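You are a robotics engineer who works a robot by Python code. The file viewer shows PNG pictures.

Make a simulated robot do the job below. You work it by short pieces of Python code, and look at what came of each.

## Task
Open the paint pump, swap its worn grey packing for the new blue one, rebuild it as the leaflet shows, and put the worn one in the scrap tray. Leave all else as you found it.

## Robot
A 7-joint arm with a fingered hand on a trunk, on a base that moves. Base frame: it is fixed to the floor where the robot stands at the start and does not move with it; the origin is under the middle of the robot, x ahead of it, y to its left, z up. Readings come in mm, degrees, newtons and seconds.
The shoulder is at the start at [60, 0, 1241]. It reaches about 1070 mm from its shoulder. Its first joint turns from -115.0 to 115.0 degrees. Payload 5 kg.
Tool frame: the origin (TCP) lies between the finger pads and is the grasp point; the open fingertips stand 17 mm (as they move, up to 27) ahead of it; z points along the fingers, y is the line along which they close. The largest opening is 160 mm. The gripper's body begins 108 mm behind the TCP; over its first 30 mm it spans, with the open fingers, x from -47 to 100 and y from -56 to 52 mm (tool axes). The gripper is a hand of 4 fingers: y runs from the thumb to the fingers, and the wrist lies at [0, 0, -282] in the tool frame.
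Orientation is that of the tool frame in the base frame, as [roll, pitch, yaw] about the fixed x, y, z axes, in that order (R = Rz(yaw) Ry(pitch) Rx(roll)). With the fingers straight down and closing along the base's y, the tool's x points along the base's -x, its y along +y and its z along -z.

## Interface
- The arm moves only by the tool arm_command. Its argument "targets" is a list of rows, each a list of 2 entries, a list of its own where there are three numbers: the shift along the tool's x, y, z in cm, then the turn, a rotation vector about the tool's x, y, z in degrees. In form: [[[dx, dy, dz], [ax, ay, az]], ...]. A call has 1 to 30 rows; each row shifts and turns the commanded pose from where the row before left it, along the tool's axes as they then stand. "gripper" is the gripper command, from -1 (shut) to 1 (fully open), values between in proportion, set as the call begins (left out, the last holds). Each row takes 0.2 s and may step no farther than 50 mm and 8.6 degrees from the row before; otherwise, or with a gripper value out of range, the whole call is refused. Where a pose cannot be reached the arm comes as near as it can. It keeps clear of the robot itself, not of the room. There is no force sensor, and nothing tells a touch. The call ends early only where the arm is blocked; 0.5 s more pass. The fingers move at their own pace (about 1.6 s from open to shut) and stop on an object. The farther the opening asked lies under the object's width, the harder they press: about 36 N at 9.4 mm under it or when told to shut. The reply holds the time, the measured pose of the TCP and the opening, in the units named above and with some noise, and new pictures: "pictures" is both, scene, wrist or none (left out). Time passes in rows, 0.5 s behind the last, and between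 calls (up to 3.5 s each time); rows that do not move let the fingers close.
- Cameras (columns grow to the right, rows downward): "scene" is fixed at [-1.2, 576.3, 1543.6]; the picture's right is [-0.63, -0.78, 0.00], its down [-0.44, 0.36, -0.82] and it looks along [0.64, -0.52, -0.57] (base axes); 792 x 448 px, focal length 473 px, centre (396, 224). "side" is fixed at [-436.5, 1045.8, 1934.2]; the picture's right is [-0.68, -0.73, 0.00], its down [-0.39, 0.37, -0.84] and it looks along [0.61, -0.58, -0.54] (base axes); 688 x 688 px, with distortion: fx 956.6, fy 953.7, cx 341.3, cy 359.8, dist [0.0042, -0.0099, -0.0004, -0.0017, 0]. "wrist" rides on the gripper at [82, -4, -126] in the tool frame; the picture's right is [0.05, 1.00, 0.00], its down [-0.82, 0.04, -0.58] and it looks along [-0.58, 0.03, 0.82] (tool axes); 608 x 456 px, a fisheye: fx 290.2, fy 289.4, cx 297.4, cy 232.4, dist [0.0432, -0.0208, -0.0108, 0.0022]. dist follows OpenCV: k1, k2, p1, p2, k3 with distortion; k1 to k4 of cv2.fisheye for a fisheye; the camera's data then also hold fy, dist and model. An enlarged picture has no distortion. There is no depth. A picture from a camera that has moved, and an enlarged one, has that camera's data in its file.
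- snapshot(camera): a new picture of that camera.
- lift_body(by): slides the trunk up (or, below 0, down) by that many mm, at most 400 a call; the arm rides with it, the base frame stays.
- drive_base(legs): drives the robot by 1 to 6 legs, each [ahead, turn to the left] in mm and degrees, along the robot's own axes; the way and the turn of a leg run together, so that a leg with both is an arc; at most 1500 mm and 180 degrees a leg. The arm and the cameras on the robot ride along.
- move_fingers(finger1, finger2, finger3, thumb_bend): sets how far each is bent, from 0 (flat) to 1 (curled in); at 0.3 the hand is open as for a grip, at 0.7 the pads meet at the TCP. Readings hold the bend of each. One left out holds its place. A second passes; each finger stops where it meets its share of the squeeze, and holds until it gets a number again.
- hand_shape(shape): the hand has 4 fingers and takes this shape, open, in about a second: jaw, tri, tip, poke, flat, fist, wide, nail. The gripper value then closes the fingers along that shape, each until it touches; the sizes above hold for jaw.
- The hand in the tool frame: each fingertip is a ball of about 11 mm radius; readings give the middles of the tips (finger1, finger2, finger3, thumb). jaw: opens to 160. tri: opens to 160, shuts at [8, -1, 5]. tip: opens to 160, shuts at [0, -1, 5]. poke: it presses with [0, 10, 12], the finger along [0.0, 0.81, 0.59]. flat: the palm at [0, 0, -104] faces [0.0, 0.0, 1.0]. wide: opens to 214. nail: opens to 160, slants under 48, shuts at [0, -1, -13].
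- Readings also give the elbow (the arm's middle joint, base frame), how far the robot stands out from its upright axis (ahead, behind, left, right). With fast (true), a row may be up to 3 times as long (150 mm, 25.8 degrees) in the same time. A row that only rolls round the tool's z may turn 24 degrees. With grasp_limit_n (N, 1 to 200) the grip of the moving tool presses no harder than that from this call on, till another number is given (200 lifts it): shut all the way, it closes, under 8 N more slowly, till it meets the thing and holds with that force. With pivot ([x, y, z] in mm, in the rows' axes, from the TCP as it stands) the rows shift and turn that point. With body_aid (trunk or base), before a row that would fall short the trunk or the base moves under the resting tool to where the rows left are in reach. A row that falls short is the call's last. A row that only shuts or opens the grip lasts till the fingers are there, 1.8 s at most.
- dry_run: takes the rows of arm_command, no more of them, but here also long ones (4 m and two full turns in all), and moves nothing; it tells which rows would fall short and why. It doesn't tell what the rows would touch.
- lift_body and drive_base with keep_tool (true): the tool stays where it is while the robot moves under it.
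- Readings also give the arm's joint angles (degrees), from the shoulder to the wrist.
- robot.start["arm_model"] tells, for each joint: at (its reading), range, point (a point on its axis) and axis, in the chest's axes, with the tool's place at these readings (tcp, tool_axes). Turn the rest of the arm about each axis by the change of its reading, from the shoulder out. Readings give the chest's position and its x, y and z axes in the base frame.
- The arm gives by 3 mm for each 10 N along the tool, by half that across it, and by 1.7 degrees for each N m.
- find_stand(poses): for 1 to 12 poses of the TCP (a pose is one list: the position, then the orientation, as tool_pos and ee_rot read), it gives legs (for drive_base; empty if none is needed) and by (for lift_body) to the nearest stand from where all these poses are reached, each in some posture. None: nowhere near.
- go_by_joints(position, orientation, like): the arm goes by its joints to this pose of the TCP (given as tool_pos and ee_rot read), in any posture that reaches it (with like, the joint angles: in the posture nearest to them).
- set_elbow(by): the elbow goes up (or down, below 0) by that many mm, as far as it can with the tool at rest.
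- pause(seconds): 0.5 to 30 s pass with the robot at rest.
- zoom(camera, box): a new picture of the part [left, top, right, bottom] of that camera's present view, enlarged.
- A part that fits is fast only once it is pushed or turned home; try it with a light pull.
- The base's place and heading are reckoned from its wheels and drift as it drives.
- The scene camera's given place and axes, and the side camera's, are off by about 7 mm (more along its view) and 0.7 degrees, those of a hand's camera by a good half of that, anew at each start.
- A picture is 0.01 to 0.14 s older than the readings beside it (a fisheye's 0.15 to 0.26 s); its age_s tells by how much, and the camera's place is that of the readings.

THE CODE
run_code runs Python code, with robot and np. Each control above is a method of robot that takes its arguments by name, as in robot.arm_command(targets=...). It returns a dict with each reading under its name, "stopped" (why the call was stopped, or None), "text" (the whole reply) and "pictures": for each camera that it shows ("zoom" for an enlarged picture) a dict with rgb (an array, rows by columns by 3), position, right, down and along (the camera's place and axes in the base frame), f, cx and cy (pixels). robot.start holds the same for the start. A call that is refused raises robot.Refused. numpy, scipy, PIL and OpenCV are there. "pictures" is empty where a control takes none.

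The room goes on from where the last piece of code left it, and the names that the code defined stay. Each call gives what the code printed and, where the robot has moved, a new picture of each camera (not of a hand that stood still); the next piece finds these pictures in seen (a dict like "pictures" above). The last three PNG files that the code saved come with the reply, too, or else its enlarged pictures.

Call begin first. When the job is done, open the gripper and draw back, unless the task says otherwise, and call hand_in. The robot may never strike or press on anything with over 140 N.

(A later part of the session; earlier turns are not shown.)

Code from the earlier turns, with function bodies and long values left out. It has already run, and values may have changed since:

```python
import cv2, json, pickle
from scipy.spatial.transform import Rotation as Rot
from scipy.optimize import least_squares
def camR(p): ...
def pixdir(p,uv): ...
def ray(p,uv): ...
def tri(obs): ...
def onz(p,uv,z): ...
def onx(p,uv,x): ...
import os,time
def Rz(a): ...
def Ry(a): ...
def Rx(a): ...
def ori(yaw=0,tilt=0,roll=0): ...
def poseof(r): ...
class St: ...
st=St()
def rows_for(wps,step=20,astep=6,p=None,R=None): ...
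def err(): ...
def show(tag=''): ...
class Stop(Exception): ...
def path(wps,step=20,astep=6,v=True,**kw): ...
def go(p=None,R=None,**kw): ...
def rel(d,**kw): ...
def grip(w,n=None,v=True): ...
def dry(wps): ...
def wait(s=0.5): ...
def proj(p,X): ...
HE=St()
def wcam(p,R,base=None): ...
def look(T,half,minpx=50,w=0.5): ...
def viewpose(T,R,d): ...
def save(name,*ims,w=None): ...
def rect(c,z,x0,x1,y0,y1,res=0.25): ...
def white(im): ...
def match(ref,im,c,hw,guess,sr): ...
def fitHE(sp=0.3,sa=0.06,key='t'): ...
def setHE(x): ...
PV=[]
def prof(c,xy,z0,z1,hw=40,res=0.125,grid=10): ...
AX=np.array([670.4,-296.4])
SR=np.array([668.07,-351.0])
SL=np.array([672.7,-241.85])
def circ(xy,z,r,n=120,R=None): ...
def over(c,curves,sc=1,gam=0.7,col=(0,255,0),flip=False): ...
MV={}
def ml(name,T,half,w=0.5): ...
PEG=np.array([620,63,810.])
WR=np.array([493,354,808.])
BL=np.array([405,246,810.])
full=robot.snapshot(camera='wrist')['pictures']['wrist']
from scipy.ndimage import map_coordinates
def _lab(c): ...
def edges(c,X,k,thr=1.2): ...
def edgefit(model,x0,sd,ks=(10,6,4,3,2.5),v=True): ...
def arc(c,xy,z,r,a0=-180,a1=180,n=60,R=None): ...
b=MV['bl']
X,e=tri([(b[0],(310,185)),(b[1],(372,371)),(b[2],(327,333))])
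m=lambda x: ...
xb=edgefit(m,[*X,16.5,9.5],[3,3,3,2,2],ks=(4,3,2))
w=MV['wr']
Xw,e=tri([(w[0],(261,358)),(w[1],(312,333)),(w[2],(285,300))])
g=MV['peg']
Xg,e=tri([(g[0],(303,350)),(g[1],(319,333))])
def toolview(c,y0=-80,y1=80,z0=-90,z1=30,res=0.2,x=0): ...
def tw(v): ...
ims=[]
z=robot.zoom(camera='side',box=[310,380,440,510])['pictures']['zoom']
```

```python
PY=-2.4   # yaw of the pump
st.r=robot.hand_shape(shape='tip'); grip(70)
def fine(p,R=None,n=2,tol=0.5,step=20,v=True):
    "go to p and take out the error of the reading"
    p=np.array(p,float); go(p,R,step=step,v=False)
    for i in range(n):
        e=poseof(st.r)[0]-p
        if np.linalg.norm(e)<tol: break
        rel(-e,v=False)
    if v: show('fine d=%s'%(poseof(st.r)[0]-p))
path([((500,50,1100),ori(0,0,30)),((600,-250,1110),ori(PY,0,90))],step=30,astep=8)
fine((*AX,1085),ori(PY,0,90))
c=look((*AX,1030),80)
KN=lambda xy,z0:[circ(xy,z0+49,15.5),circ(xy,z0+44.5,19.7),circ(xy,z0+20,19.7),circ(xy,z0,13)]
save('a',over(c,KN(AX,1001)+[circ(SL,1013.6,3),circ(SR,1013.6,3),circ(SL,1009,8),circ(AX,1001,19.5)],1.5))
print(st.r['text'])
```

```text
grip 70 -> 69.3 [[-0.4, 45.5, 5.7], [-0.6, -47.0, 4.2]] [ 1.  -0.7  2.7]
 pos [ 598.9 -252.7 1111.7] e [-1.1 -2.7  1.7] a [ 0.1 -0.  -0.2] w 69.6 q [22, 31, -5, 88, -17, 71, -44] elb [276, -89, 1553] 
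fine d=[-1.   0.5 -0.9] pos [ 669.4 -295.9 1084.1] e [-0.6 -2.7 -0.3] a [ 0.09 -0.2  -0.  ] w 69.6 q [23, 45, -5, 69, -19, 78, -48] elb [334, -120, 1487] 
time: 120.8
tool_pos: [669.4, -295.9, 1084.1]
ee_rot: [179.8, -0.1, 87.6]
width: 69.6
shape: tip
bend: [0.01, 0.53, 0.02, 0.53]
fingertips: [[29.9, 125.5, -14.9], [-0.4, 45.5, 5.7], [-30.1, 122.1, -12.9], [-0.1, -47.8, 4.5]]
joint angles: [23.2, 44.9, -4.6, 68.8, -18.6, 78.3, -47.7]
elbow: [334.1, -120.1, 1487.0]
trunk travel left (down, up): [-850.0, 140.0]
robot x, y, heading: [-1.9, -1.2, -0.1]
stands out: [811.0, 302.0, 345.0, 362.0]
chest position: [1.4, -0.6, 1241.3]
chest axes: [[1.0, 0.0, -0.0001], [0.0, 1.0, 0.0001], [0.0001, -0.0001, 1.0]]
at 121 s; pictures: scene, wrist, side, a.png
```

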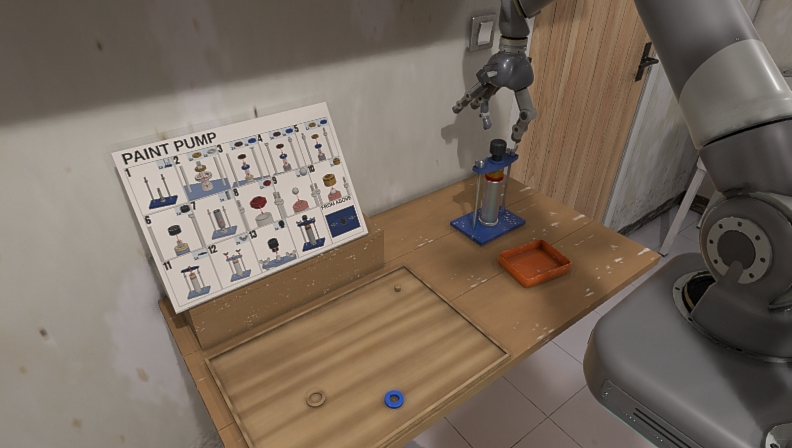

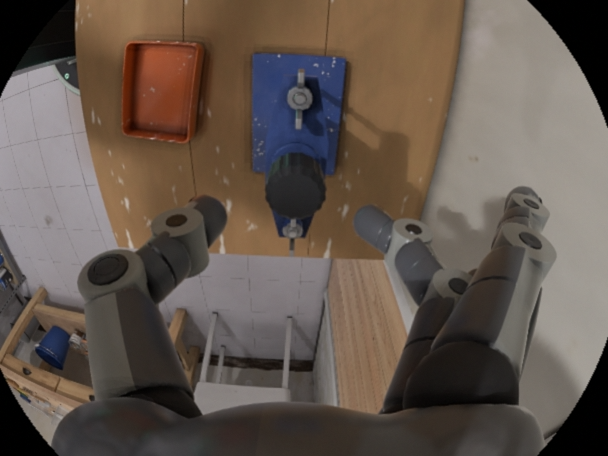

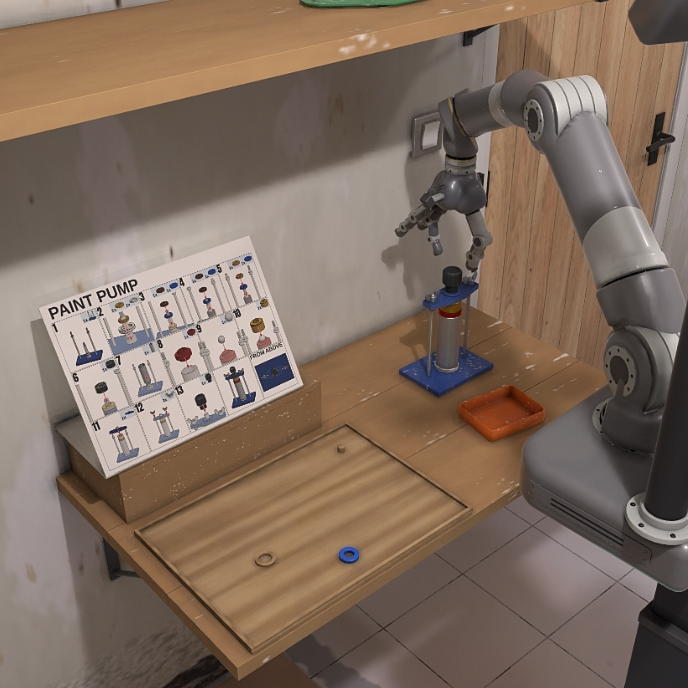

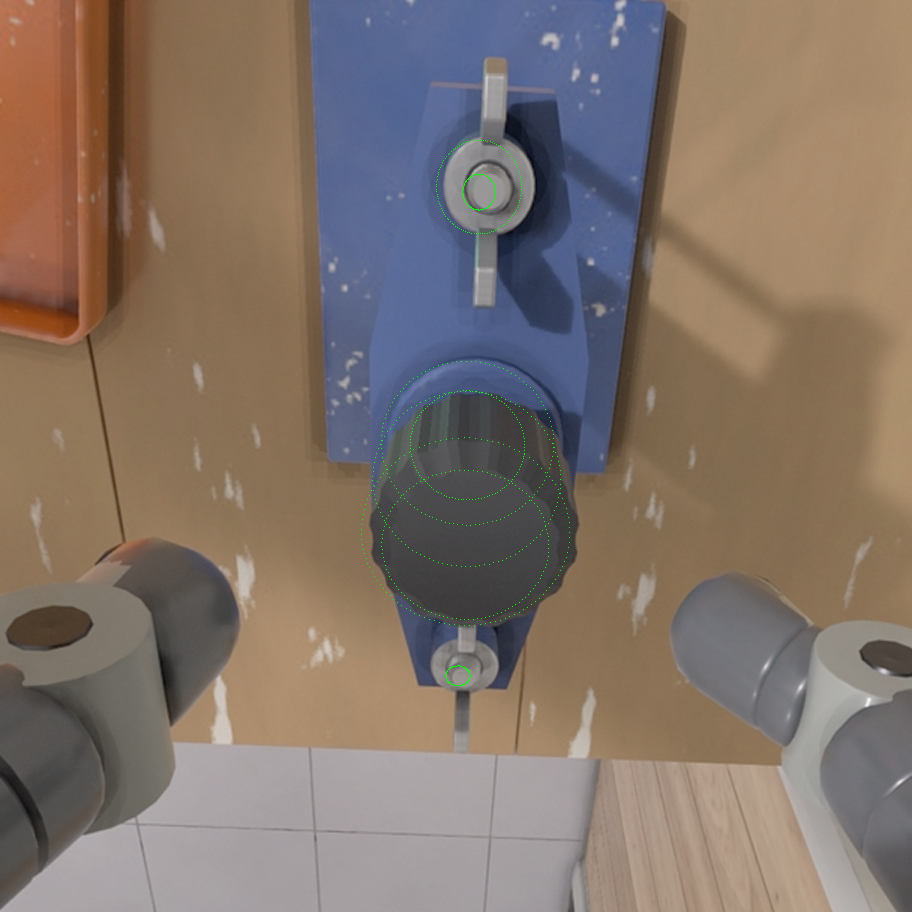

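```python
def zoomat(T,half,minpx=50): return look(T,half,minpx,w=0)
SETS=[[PV[0],PV[1]],[PV[2],PV[3]],[PV[4],PV[5]]]
def takeset():
    a=look((*AX,1010),80); b=zoomat((*AX,817),125); SETS.append([a,b])
takeset()
for p,R in [((690,-300,1085),ori(0,0,0)),((640,-290,1085),ori(0,0,45)),((640,-290,1085),ori(0,20,180)),((620,-300,1085),ori(0,35,180)),((650,-290,1085),ori(0,0,260))]:
    go(p,R,step=30,astep=8); takeset()
bx=(600,745,-392,-200)
RB=[rect(s[1],817,*bx,0.25) for s in SETS]
save('a',*[cv2.resize(i,None,fx=.6,fy=.6) for i in RB[:4]]); save('b',*[cv2.resize(i,None,fx=.48,fy=.48) for i in RB[4:]])
```

```text
pos [ 690.1 -301.9 1085.6] e [ 0.1 -1.9  0.6] a [0.1 0.1 0.1] w 69.6 q [32, 49, 13, 62, -34, 83, -134] elb [333, -163, 1464] 
 pos [ 640.4 -290.5 1084.9] e [ 0.4 -0.5 -0.1] a [-0.14 -0.28 -0.2 ] w 69.6 q [30, 40, 5, 77, -24, 74, -90] elb [305, -135, 1509] 
 pos [ 641.8 -291.9 1084.5] e [ 1.8 -1.9 -0.5] a [ 0.19 -0.2  -0.03] w 69.6 q [17, 31, -18, 97, 20, 46, 24] elb [278, -80, 1552] 
 pos [ 620.4 -300.8 1085.5] e [ 0.4 -0.8  0.5] a [-0.16 -0.   -0.11] w 69.6 q [36, 25, -2, 112, 51, 29, -4] elb [221, -117, 1576] 
 pos [ 650.  -292.4 1083.8] e [-0.  -2.4 -1.2] a [-0.02  0.1  -0.1 ] w 69.6 q [0, 50, -45, 74, 11, 83, 100] elb [371, -30, 1468]
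at 136 s; pictures: scene, wrist, side, a.png, b.png
```

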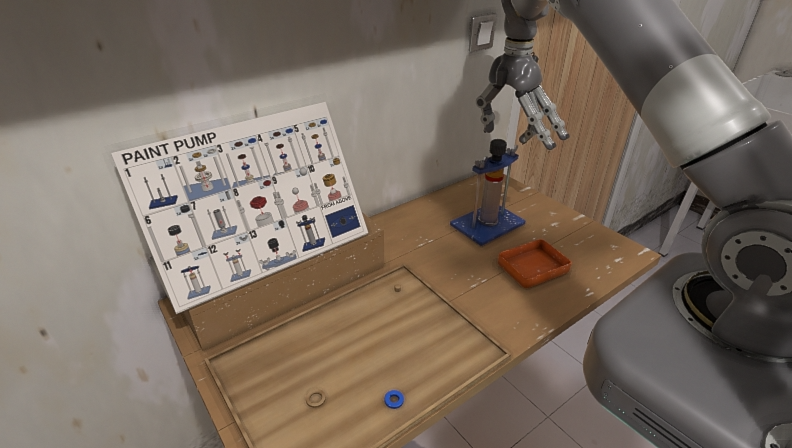

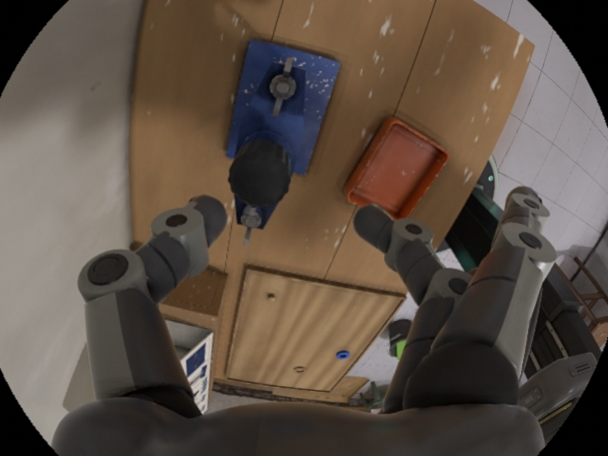

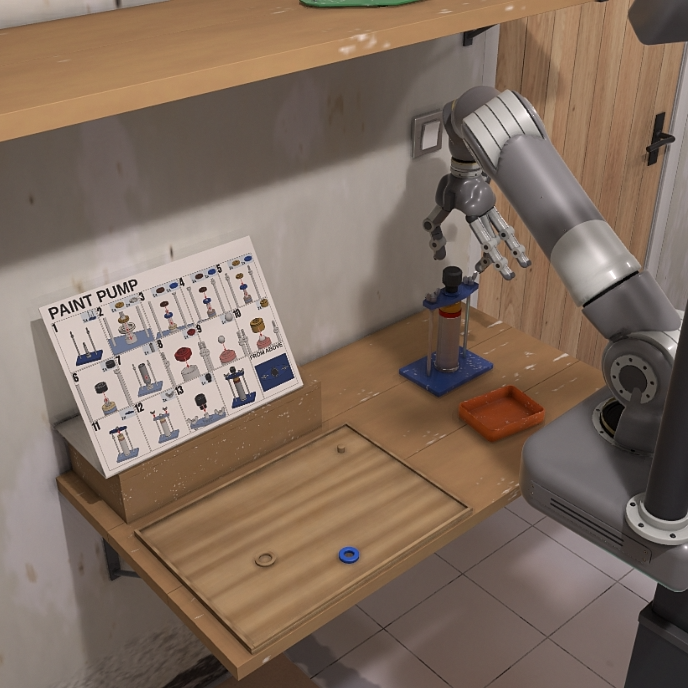

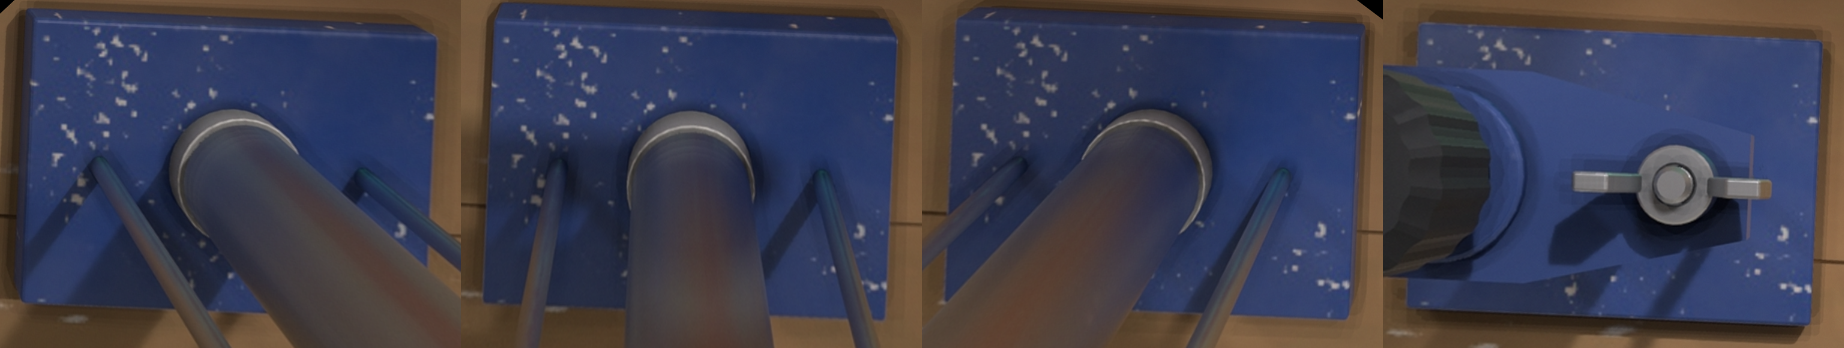

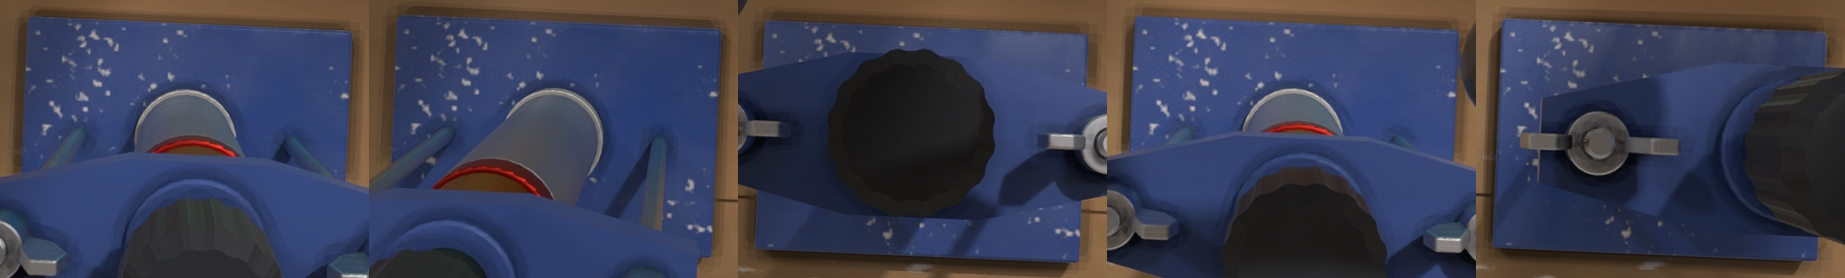

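```python
from scipy import ndimage as ndi
RES=0.25; HW=20
def fimg(im):
    g=np.log(im[...,0].astype(np.float32)+im[...,1]+20); g=cv2.GaussianBlur(g,(0,0),1.2); return g-cv2.GaussianBlur(g,(0,0),10)
def patch(c,X,hw,res=RES):
    im=rect(c,X[2],X[0]-(hw+12)*res,X[0]+(hw+12.5)*res,X[1]-(hw+12)*res,X[1]+(hw+12.5)*res,res)
    return fimg(im)[12:-12,12:-12], im[12:-12,12:-12]
LM=[]
for k in (3,0,2,1,6,8):
    im=RB[k].astype(float); F=fimg(RB[k]); blue=(im[...,2]>1.5*im[...,0]); 
    fb=cv2.blur(blue.astype(np.float32),(45,45))
    mx=(F==ndi.maximum_filter(F,15))&(F>0.22)&(fb>0.72)
    for i,j in zip(*np.nonzero(mx)):
        X=np.array([bx[0]+i*RES,bx[2]+j*RES,817.])
        u=Rz(-PY)[:2,:2]@(X[:2]-AX)
        if abs(u[0])>54 or abs(u[1])>79 or np.linalg.norm(u)<31: continue
        if np.linalg.norm(SETS[k][1]['position'][:2]-X[:2])<0: continue
        if any(np.linalg.norm(l['X']-X)<6 for l in LM): continue
        LM.append({'X':X,'t':patch(SETS[k][1],X,HW)[0],'src':k})
print(len(LM))
def findlm(c,l,sr=16,thr=0.8):
    uv=proj(c,l['X'])[0]
    if not(8<uv[0]<c['rgb'].shape[1]-8 and 8<uv[1]<c['rgb'].shape[0]-8): return None
    res=l.get('res',RES); hw=l['t'].shape[0]//2
    s,im=patch(c,l['X'],hw+sr,res); m=cv2.matchTemplate(s,l['t'],cv2.TM_CCOEFF_NORMED); _,mx,_,(i,j)=cv2.minMaxLoc(m)
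    if mx<thr or i in(0,m.shape[1]-1) or j in (0,m.shape[0]-1): return None
    di=0.5*(m[j,i-1]-m[j,i+1])/(m[j,i-1]-2*m[j,i]+m[j,i+1]); dj=0.5*(m[j-1,i]-m[j+1,i])/(m[j-1,i]-2*m[j,i]+m[j+1,i])
    return proj(c,l['X']+np.array([j+dj-sr,i+di-sr,0])*res)[0]
ob=[(k,j,findlm(s[1],l)) for k,s in enumerate(SETS) for j,l in enumerate(LM)]; ob=[o for o in ob if o[2] is not None]
cnt=np.bincount([o[1] for o in ob],minlength=len(LM)); print(cnt, np.bincount([o[0] for o in ob]))
im=RB[2].copy()
for l,n in zip(LM,cnt): cv2.putText(im,str(n),(int((l['X'][1]-bx[2])/RES),int((l['X'][0]-bx[0])/RES)),0,0.5,(0,255,0),1)
save('a',im)
save('b',*[over(s[0],[circ(q,1013.6,3) for q in (SL,SR)]) for s in SETS[3:6]]); save('c',*[over(s[0],[circ(q,1013.6,3) for q in (SL,SR)]) for s in SETS[6:9]])
```

```text
79
[5 9 9 8 9 9 9 8 8 7 1 1 2 1 1 5 1 1 1 1 3 3 1 3 5 2 4 3 1 4 3 3 9 9 7 7 7 7 6 7 7 7 7 6 6 7 5 6 6 6 7 2 2 1 2 3 1 3 1 2 1 1 1 3 9 1 1 2 5 7 1 1 1 1 2 1 1 4 1] [45 40 40 38 32 40 19 32 35]
at 136 s; pictures: a.png, b.png, c.png
```

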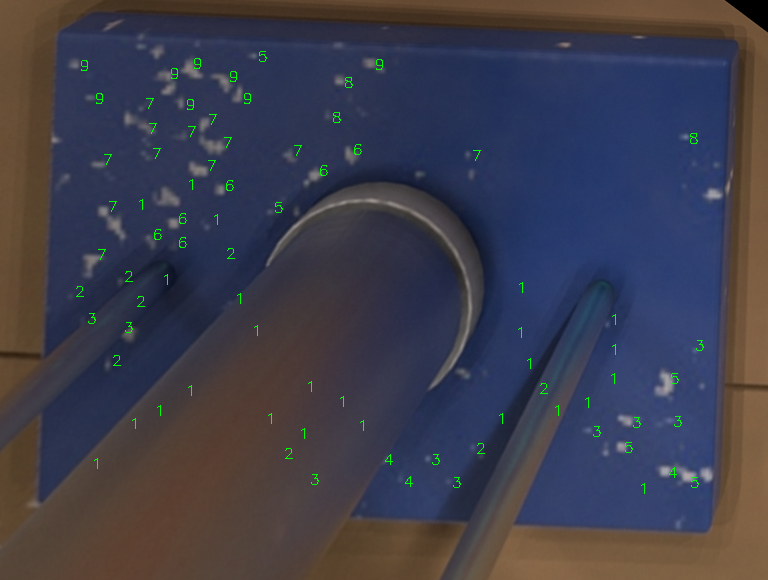

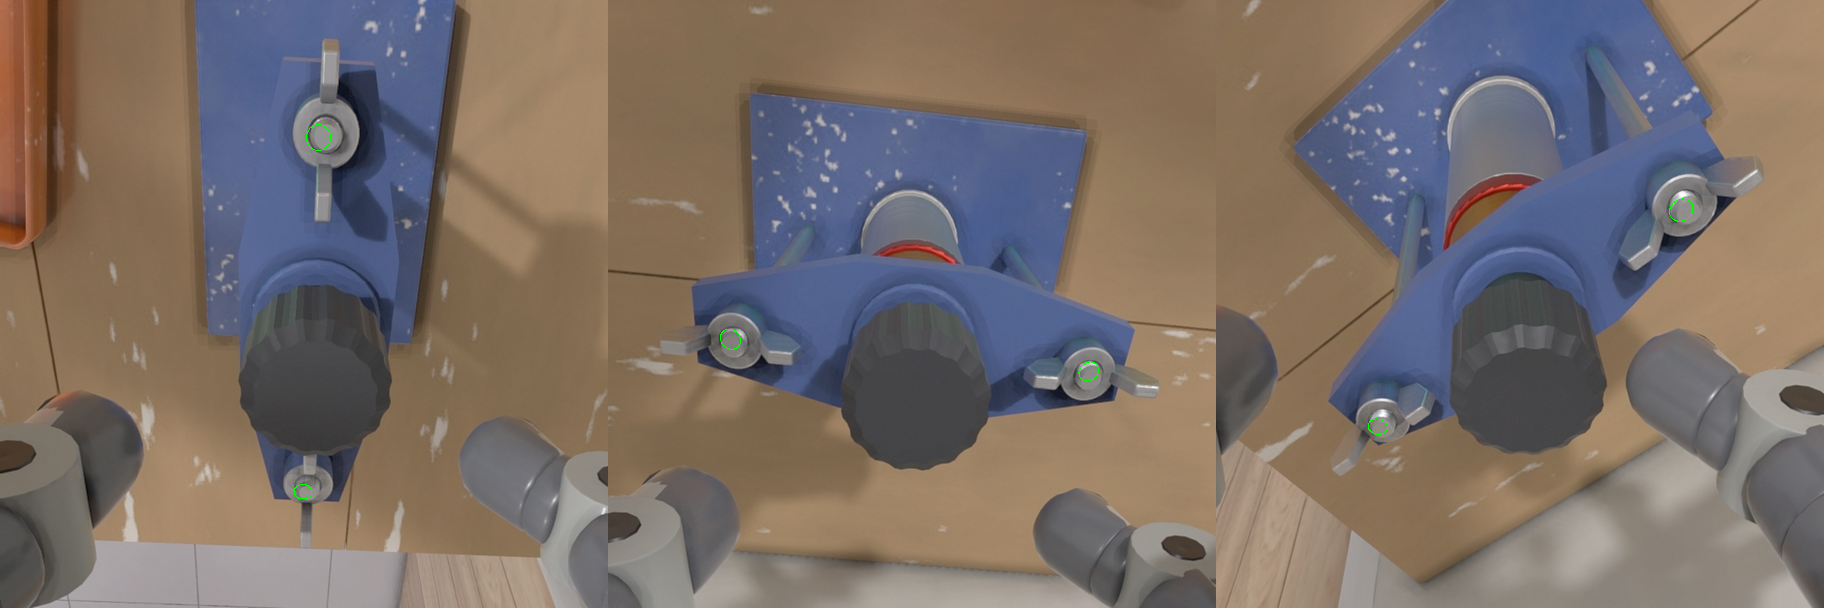

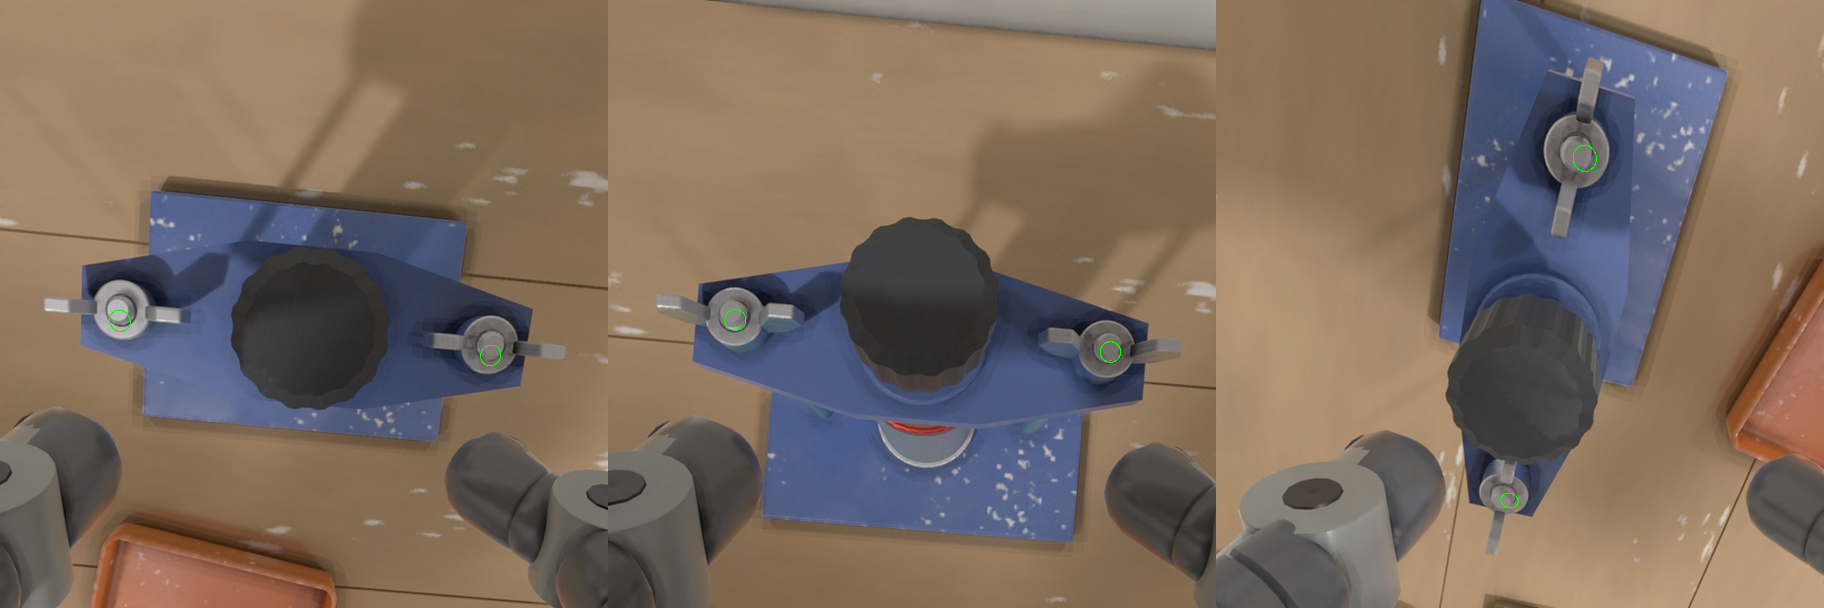

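```python
keep=[j for j in range(len(LM)) if cnt[j]>=3]; LM=[LM[j] for j in keep]; ob=[(k,keep.index(j),uv) for k,j,uv in ob if j in keep]
man={0:[(463,462),(147,343)],1:[(537,420),(95,398)],2:[(514,357),(137,441)],3:[(326,134),(309,490)],4:[(479,378),(124,344)],5:[(468,210),(165,427)],6:[(119,309),(491,346)],7:[(126,312),(500,348)],8:[(287,497),(360,151)]}
so=[];crops=[]
for k,v in man.items():
    c=SETS[k][0]
    for j,uv in enumerate(v):
        X=onz(c,uv,1013.6); x=edgefit(lambda x:[(c,circ(x,1013.6,2.75,50))],X[:2],[0.3,0.3],ks=(2.5,2,2),v=False) if k>2 else X[:2]
        u=proj(c,[*x,1013.6])[0]; so.append((k,j,u))
        o=over(c,[circ(x,1013.6,2.75,40)],4); crops.append(o[int(u[1]*4)-100:int(u[1]*4)+100,int(u[0]*4)-100:int(u[0]*4)+100])
save('a',np.vstack([np.hstack(crops[0::2]),np.hstack(crops[1::2])]))
def pj(c,p,R,X):
    Xc=(X-p)@R; return np.array([c['f']*Xc[0]/Xc[2]+c['cx'],c['f']*Xc[1]/Xc[2]+c['cy']])
n=len(LM); ns=len(SETS); HEt,HER=HE.t.copy(),HE.R.copy()
def f(x,full=False):
    t=HEt+x[:3]; Rh=HER@Rot.from_rotvec(x[3:6],degrees=True).as_matrix(); z=x[6]; S_=x[7:13].reshape(2,3); XY=x[13:13+2*n].reshape(-1,2); dp=x[13+2*n:].reshape(-1,6)
    cs=[]
    for k,s in enumerate(SETS):
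        p=s[0]['tp']+dp[k,:3]; R=Rot.from_rotvec(dp[k,3:],degrees=True).as_matrix()@s[0]['tR']; cs.append((p+R@t,R@Rh))
    e1=np.concatenate([pj(SETS[k][1],*cs[k],np.r_[XY[j],z])-uv for k,j,uv in ob]); e2=np.concatenate([pj(SETS[k][0],*cs[k],S_[j])-uv for k,j,uv in so])
    if full: return e1,e2,dp
    return np.r_[e1/0.3,e2/0.7,(dp[:,:3]/0.8).ravel(),(dp[:,3:]/0.07).ravel(),x[:3]/[0.36,0.32,0.82],x[3:6]/[0.03,0.06,0.1],(S_[0,2]-S_[1,2])/0.05]
x=np.r_[np.zeros(6),817,SL,1013.6,SR,1013.6,np.array([l['X'][:2] for l in LM]).ravel(),np.zeros(6*ns)]
s=least_squares(f,x,loss='soft_l1'); e1,e2,dp=f(s.x,True); xBA=s.x
print(s.x[:13],np.median(abs(e1)),e2.std()); print(np.c_[dp,[q[0]['tp']-q[0]['cp'] for q in SETS]]); print(np.linalg.norm(s.x[7:10]-s.x[10:13]))
```

```text
[  -0.04    0.07   -0.02   -0.01   -0.02    0.04  816.44  674.72 -241.47 1013.27  669.66 -351.21 1013.26] 0.03422413901790833 1.4700749127515504
[[ 0.98 -0.59 -0.11 -0.02  0.03 -0.01 -1.4  -1.43  2.8 ]
 [-0.28  0.2   0.3   0.03 -0.   -0.    0.9  -1.79  0.82]
 [ 0.79  0.79 -0.23  0.   -0.02 -0.02 -0.83 -1.28  1.7 ]
 [ 0.03  0.41  0.62 -0.06  0.06  0.04 -0.5  -2.7  -0.3 ]
 [-0.23 -0.47 -0.09 -0.02 -0.03  0.09  0.2  -1.7   0.7 ]
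 [-0.08 -0.16 -0.   -0.03 -0.12 -0.02  0.4  -0.9  -0.3 ]
 [-1.01  0.13  0.05  0.    0.04 -0.02  1.3  -1.9  -0.4 ]
 [ 0.53 -0.66 -0.25  0.01 -0.03  0.01  0.3  -1.3   0.8 ]
 [-0.56  0.33 -0.16 -0.11 -0.01 -0.04  0.9  -2.1  -0.5 ]]
109.85705814695369
at 136 s; pictures: a.png
```

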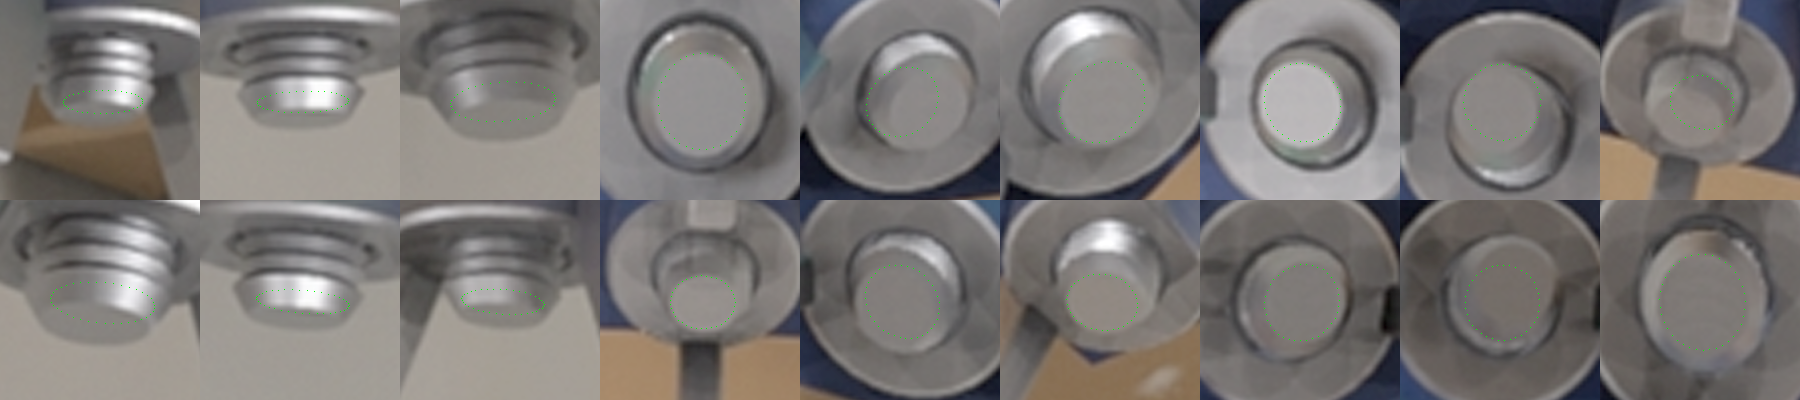

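```python
act={0:[(106,114),(104,124)],1:[(102,118),(98,118)],2:[(106,116),(102,115)],3:[(99,104),(103,103)],4:[(119,102),(98,102)],5:[(110,104),(103,101)],6:[(102,102),(104,102)],7:[(96,104),(114,78)],8:[(90,113),(103,100)]}
so=[(k,j,u+(np.array(act[k][j])-102)/4) for k,j,u in so]
s=least_squares(f,xBA,loss='soft_l1'); e1,e2,dp=f(s.x,True); xBA=s.x
print(s.x[:13],np.median(abs(e1)),e2.std()); print(dp); print(np.linalg.norm(s.x[7:10]-s.x[10:13]))
HE.t=HEt+xBA[:3]; HE.R=HER@Rot.from_rotvec(xBA[3:6],degrees=True).as_matrix()
ZB=xBA[6]; SL=xBA[7:9].copy(); SR=xBA[10:12].copy(); ZS=xBA[9]; AX=(SL+SR)/2; d=SL-SR; PY=-np.degrees(np.arctan2(d[0],d[1])); print(AX,PY,ZB,ZS)
def repose(c,p,R):
    c2=wcam(p,R,c); c.update(c2); c['tp'],c['tR']=p,R
for k,q in enumerate(SETS):
    p=q[0]['tp']+dp[k,:3]; R=Rot.from_rotvec(dp[k,3:],degrees=True).as_matrix()@q[0]['tR']
    for c in q: c['rp'],c['rR']=c['tp'],c['tR']; repose(c,p,R)
XY=xBA[13:13+2*n].reshape(-1,2)
for l,xy in zip(LM,XY): l['X']=np.r_[xy,ZB]; l['t']=patch(SETS[l['src']][1],l['X'],HW)[0]
def locate(cs,v=True,lms=None):
    "true tool pose from the specks; cs = pictures at one pose; they are re-posed"
    lms=LM if lms is None else lms
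    p0,R0=cs[0].get('rp',cs[0]['tp']),cs[0].get('rR',cs[0]['tR'])
    o=[(c,l['X'],findlm(c,l)) for c in cs for l in lms]; o=[q for q in o if q[2] is not None]
    if len(o)<5: print('locate: only',len(o)); return None
    def g(x):
        R=Rot.from_rotvec(x[3:],degrees=True).as_matrix()@R0; p=p0+x[:3]
        return np.r_[np.concatenate([pj(c,p+R@HE.t,R@HE.R,X)-uv for c,X,uv in o])/0.25,x[:3]/0.9,x[3:]/0.06]
    s=least_squares(g,np.zeros(6),loss='soft_l1'); x=s.x
    p,R=p0+x[:3],Rot.from_rotvec(x[3:],degrees=True).as_matrix()@R0
    for c in cs: c['rp'],c['rR']=p0,R0; repose(c,p,R)
    if v: print('locate n=%d'%len(o),'true-read',x,'sd',np.sqrt(np.diag(np.linalg.inv(s.jac.T@s.jac)))[:3],'res %.2f'%(np.median(abs(s.fun[:-6]))*0.25))
    return p,R
# small-move test
go((*AX,1085),ori(PY,0,90),step=30,astep=8)
t0=time.time()
for d in [(0,0,0),(0,1,0),(0,1,0),(0,1,0),(0,-1,0),(0,-1,0),(0,-1,0),(1,0,0),(1,0,0),(-1,0,0),(-1,0,0),(0,0,-1),(0,0,-1),(0,0,1),(0,0,1)]:
    rel(d,v=False); c=look((*AX,817),110); p,R=locate([c],v=False); print(d,'read-cmd',c['rp']-st.p,'true-cmd',p-st.p,'true',p, Rot.from_matrix(R@st.R.T).as_rotvec(degrees=True))
print(time.time()-t0)
```

```text
[  -0.24    0.03   -0.4     0.     -0.      0.05  816.76  674.72 -241.42 1014.6   669.76 -351.23 1014.6 ] 0.034590641987790605 0.569346891511527
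[[ 1.16 -0.75 -0.28  0.03  0.03 -0.01]
 [-0.19  0.25  0.26  0.   -0.02 -0.02]
 [ 0.83  0.65 -0.16  0.02 -0.02 -0.01]
 [ 0.16  0.55  0.71 -0.06  0.08  0.04]
 [-0.04 -0.51 -0.1  -0.03  0.02  0.08]
 [-0.   -0.34  0.13  0.01 -0.08 -0.01]
 [-0.72  0.23  0.25 -0.01  0.04 -0.02]
 [-0.23 -0.55 -0.46 -0.01 -0.26  0.01]
 [-0.49  0.37 -0.25 -0.14 -0.03 -0.04]]
109.91817470632529
[ 672.24 -296.33] -2.5883642765193025 816.7566515474247 1014.6014066824846
 pos [ 674.1 -297.8 1085.1] e [ 1.86 -1.47  0.1 ] a [0.   0.1  0.19] w 69.6 q [23, 46, -5, 68, -18, 79, -48] elb [339, -123, 1483] 
(0, 0, 0) read-cmd [ 1.66 -1.47  0.1 ] true-cmd [ 0.13 -2.05  0.32] true [ 672.37 -298.38 1085.32] [ 0.09 -0.09 -0.02]
(0, 1, 0) read-cmd [ 0.56 -2.07 -0.5 ] true-cmd [ 0.93 -2.29  0.49] true [ 673.17 -297.61 1085.49] [ 0.09 -0.11 -0.03]
(0, 1, 0) read-cmd [ 0.06 -1.57  1.  ] true-cmd [ 0.72 -1.93 -0.06] true [ 672.96 -296.26 1084.94] [ 0.09 -0.11 -0.02]
(0, 1, 0) read-cmd [ 1.56 -2.17 -0.6 ] true-cmd [ 0.78 -1.72 -0.14] true [ 673.02 -295.05 1084.86] [ 0.1  -0.09 -0.03]
(0, -1, 0) read-cmd [-0.74 -1.27 -1.3 ] true-cmd [ 0.18 -1.5  -0.26] true [ 672.42 -295.82 1084.74] [ 0.09 -0.11 -0.03]
(0, -1, 0) read-cmd [ 1.06 -0.47  0.  ] true-cmd [ 0.58 -1.28 -0.41] true [ 672.82 -296.61 1084.59] [ 0.08 -0.09 -0.03]
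(0, -1, 0) read-cmd [ 0.46 -1.57 -0.1 ] true-cmd [ 0.12 -1.18  0.71] true [ 672.36 -297.51 1085.71] [ 0.1  -0.1  -0.04]
(1, 0, 0) read-cmd [-0.34 -0.57  0.2 ] true-cmd [ 0.53 -1.61  0.16] true [ 673.77 -297.93 1085.16] [ 0.08 -0.12 -0.03]
(1, 0, 0) read-cmd [-0.94 -0.07 -0.4 ] true-cmd [ 0.16 -0.81 -0.32] true [ 674.4  -297.14 1084.68] [ 0.08 -0.11 -0.02]
(-1, 0, 0) read-cmd [-0.34 -1.57 -0.7 ] true-cmd [-0.14 -1.15 -0.53] true [ 673.1  -297.48 1084.47] [ 0.1  -0.1  -0.04]
(-1, 0, 0) read-cmd [ 0.16 -1.57 -0.7 ] true-cmd [ 0.21 -1.14  0.1 ] true [ 672.45 -297.47 1085.1 ] [ 0.1  -0.1  -0.03]
(0, 0, -1) read-cmd [ 0.86 -1.27 -0.8 ] true-cmd [ 0.33 -1.23 -0.58] true [ 672.57 -297.56 1083.42] [ 0.09 -0.08 -0.04]
(0, 0, -1) read-cmd [ 0.86 -1.27  0.3 ] true-cmd [ 0.36 -1.22  0.41] true [ 672.6  -297.55 1083.41] [ 0.09 -0.09 -0.04]
(0, 0, 1) read-cmd [ 0.86 -1.27 -0.7 ] true-cmd [ 0.33 -1.23 -0.59] true [ 672.57 -297.56 1083.41] [ 0.09 -0.09 -0.05]
(0, 0, 1) read-cmd [ 0.26 -1.77 -0.9 ] true-cmd [ 0.6  -1.34  0.12] true [ 672.84 -297.66 1085.12] [ 0.1  -0.11 -0.03]
43.10276007652283
at 155 s; pictures: scene, wrist, side, 229_zoom.png, 232_zoom.png, 235_zoom.png
```

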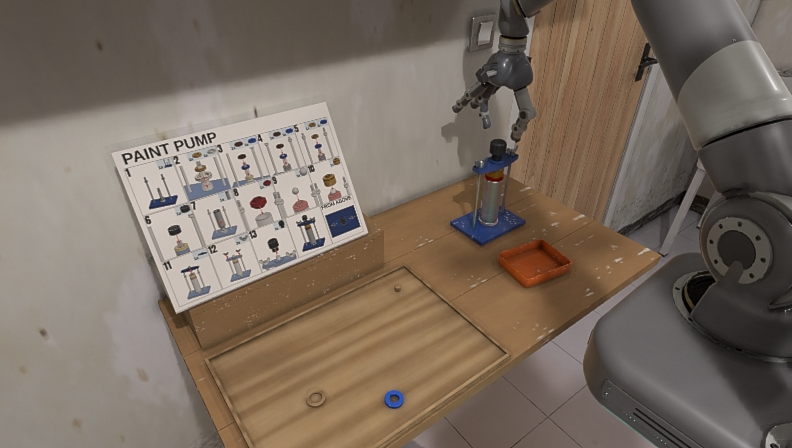

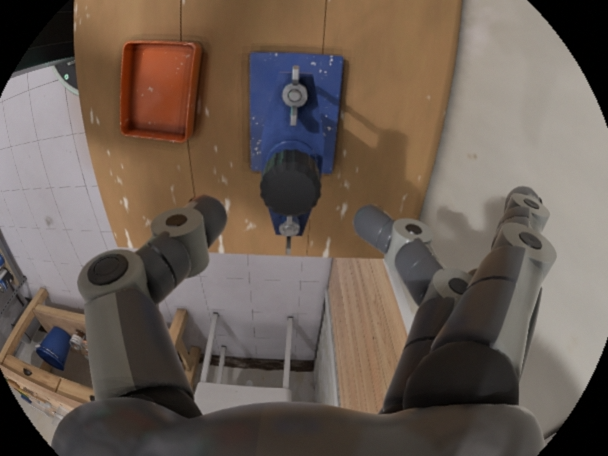

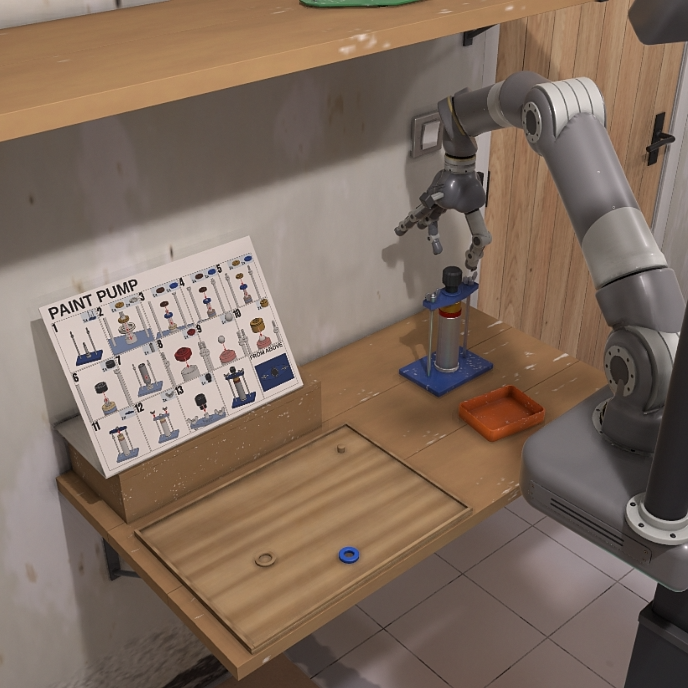

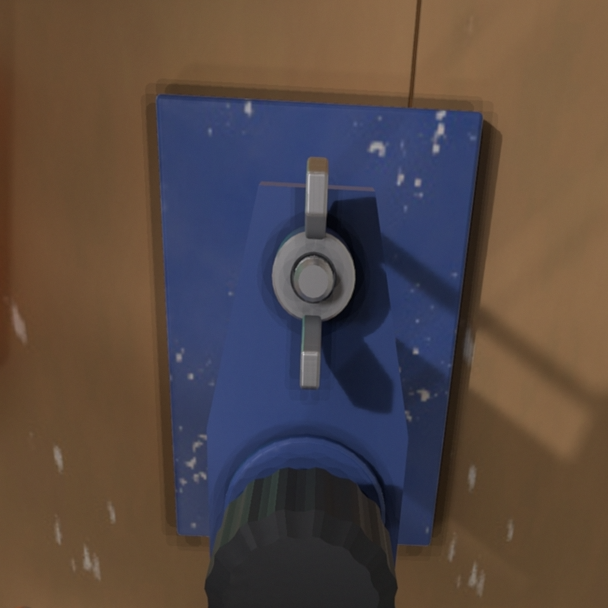

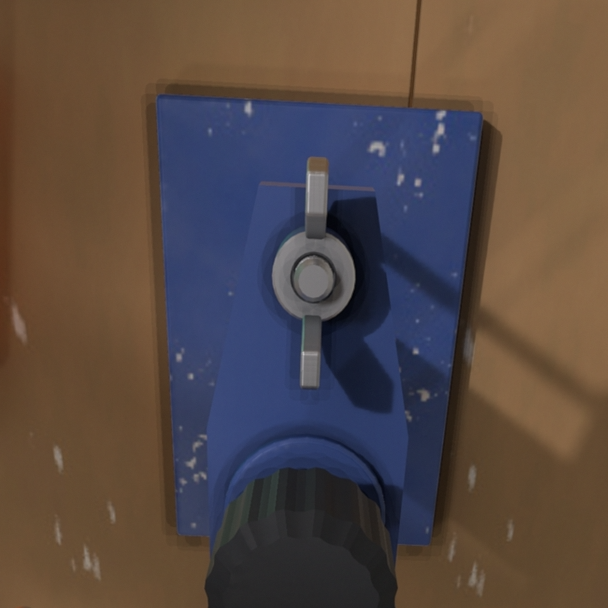

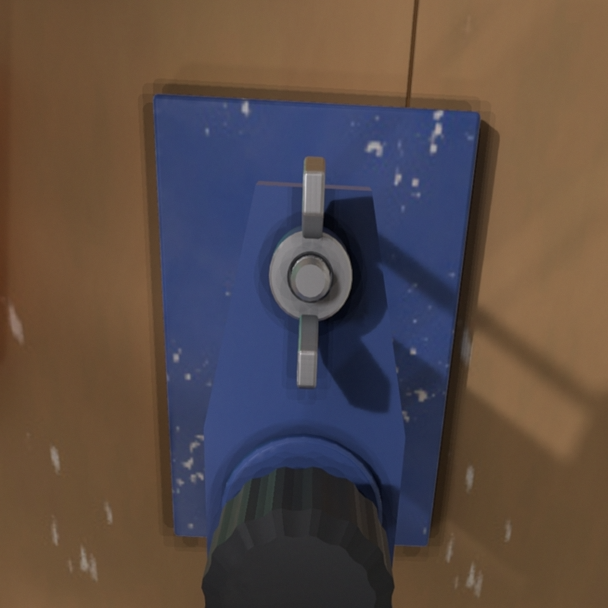

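```python
OFF=np.array([0.4,-1.5,0.])
def truepose(half=115,v=False,extra=()):
    c=look((*AX,ZB),half); cs=[c]+[zoomat(T,h) for T,h in extra]; r=locate(cs,v=v)
    return (c['tp'],c['tR'],cs)
def servo(p,R=None,n=3,tol=0.45,step=20,v=True):
    global OFF
    p=np.array(p,float); go(p-OFF,R,step=step,v=False)
    for i in range(n+1):
        q,Q,cs=truepose(); e=q-p
        if np.abs(e).max()<tol or i==n: break
        rel(-e*0.85,v=False)
    OFF=q-st.p
    if v: print('servo err',e,'OFF',OFF,'it',i)
    return q,Q,cs
grip(56)
servo((*AX,1040),ori(PY,0,90),step=10)
grip(0,20); wait(0.5)
q0,Q0,cs=truepose(extra=[((*AX,1020),45)]); print(q0-st.p); ims=[cs[1]]
for i in range(3):
    rel((0,0,2),v=False); q,Q,cs=truepose(extra=[((*AX,1020),45)]); print('cmd z',st.p[2],'true-cmd',q-st.p,'read',err()[0],st.r['width'])
ims.append(cs[1])
z=robot.zoom(camera='side',box=[400,220,510,330])['pictures']['zoom']; save('a',*ims,z)
```

```text
grip 56 -> 56.1 [[0.7, 38.0, 5.9], [-0.3, -40.5, 3.9]] [ 0.16 -1.77 -1.  ]
servo err [ 0.18  0.25 -0.17] OFF [ 0.2  -1.65 -0.21] it 1
grip 0 -> 34.6 [[-0.1, 26.5, 6.1], [-0.2, -30.2, 4.0]] [-0.32 -1.58 -1.53]
[ 0.04 -1.65 -0.76]
cmd z 1042.0348306356582 true-cmd [ 0.4  -1.98 -2.6 ] read [-0.32 -1.68 -3.43] 34.6
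cmd z 1044.0348306356582 true-cmd [-0.12 -1.36 -0.35] read [ 0.38 -1.78  0.17] 34.7
cmd z 1046.0348306356582 true-cmd [-0.23 -1.45 -1.26] read [-1.42 -1.88 -0.93] 34.7
at 167 s; pictures: scene, wrist, side, a.png
```

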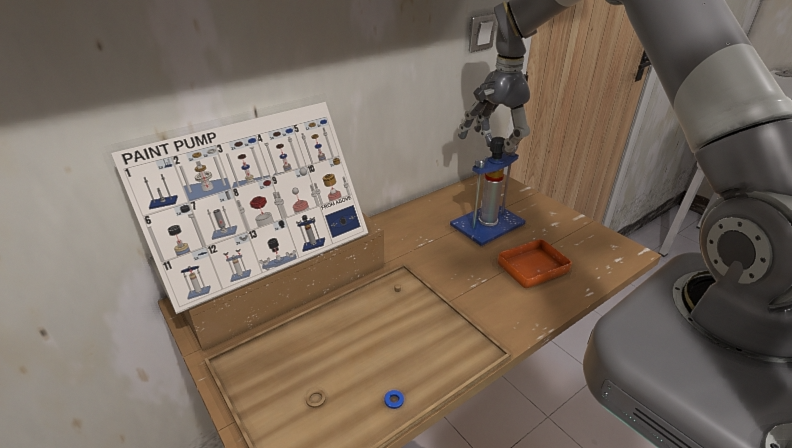

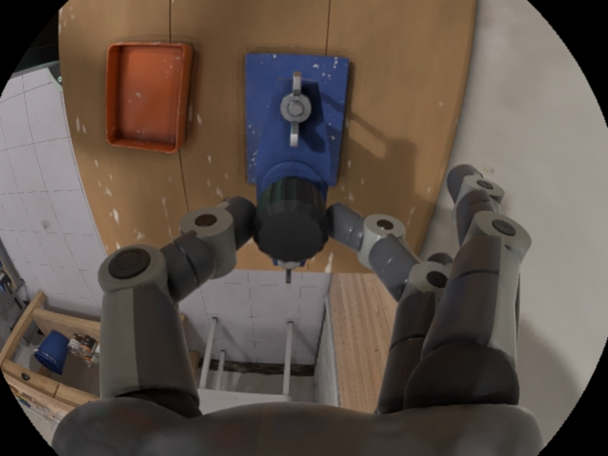

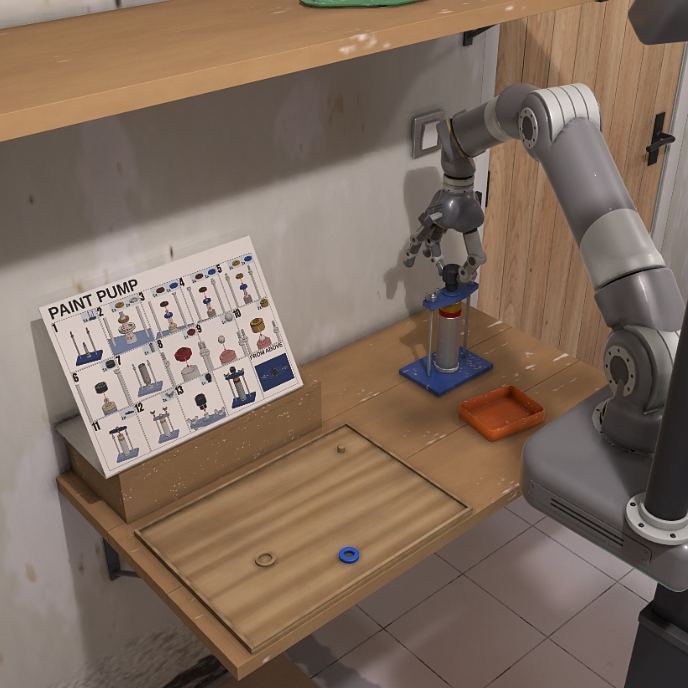

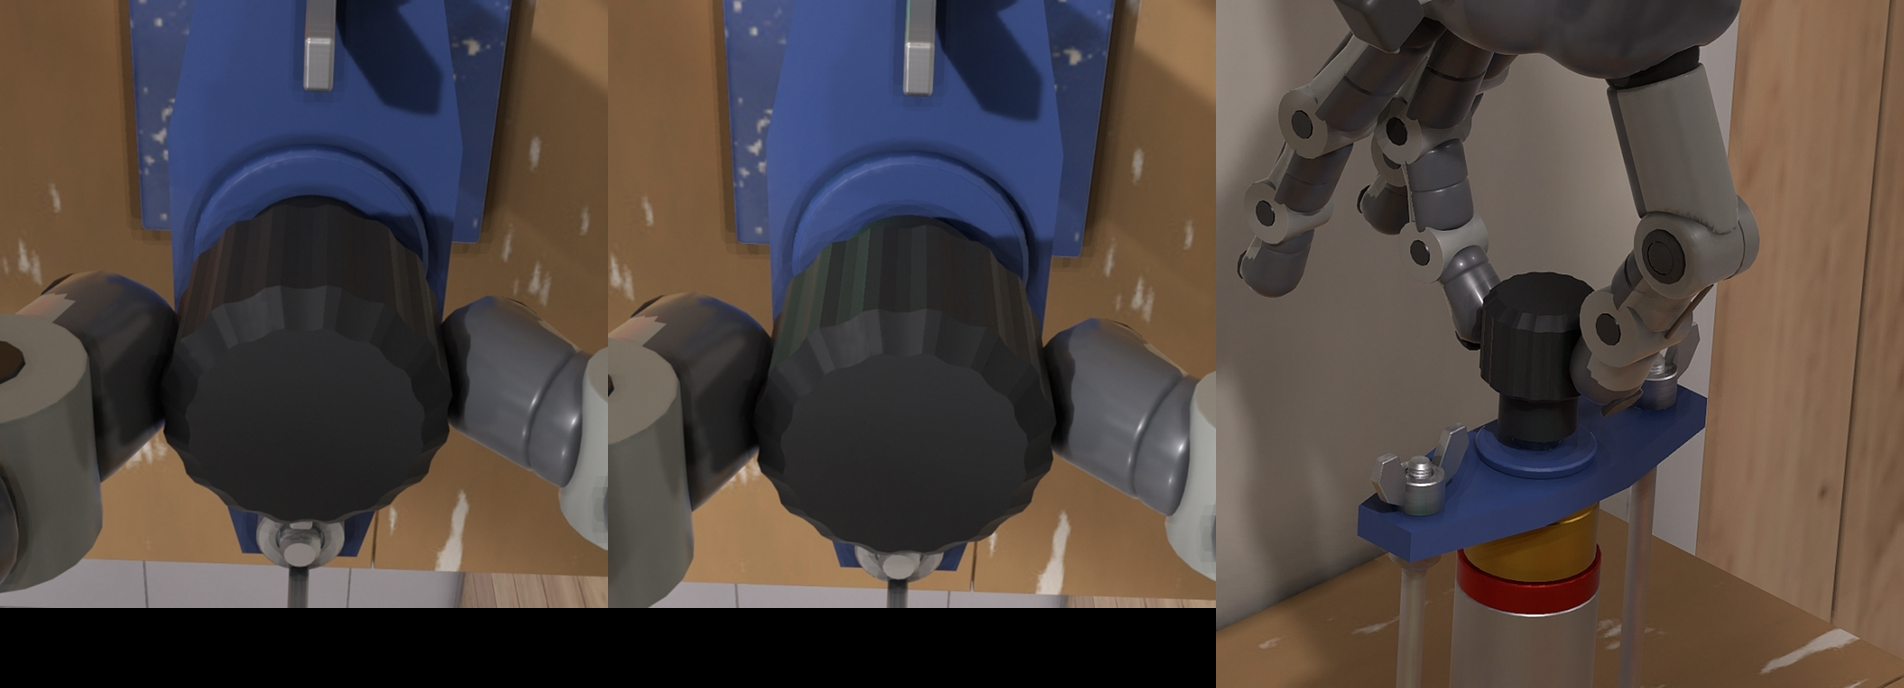

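```python
print(st.r['fingertips'],st.r['bend'])
rel((0,0,20),step=4); rel((0,0,25),step=10)
z1=robot.zoom(camera='side',box=[400,210,510,320])['pictures']['zoom']
PEG=np.array([621.0,62.5,819.])
path([((560,-150,1090),ori(PY,0,45)),((590,62,1000),ori(PY,0,0)),((PEG[0],PEG[1],885),ori(PY,0,0))],step=25,astep=6)
c=look((PEG[0],PEG[1],840),55)
z2=robot.zoom(camera='scene',box=[340,220,460,310])['pictures']['zoom']
save('a',z1,over(c,[circ(PEG,819,6.5),circ(PEG,807,7)]+KN(tw((0,0,0))[:2],tw((0,0,38.5))[2]))); save('b',z2)
print(st.r['fingertips'])
```

```text
[[30.8, 94.4, 4.9], [-0.3, 27.7, 5.6], [-30.5, 98.9, 3.2], [-0.2, -28.7, 4.6]] [0.27, 0.62, 0.23, 0.61]
 pos [ 672.4 -295.7 1064.9] e [ 0.18 -1.28 -1.13] a [ 0.1  -0.1  -0.01] w 34.7 q [23, 46, -5, 69, -17, 76, -47] elb [344, -122, 1478] 
 pos [ 673.  -295.7 1089.9] e [ 0.78 -1.28 -1.13] a [ 0.1  -0.1  -0.01] w 34.7 q [23, 45, -5, 68, -19, 80, -48] elb [337, -122, 1489] 
 pos [621.4  60.8 885.5] e [ 0.4 -1.7  0.5] a [ 0.2  -0.11 -0.11] w 34.7 q [4, 49, 14, 98, -28, 40, -78] elb [375, -13, 1469] 
[[30.8, 94.4, 4.9], [-0.3, 27.7, 5.6], [-30.5, 98.9, 3.2], [-0.2, -28.7, 4.6]]
at 176 s; pictures: scene, wrist, side, a.png, b.png
```

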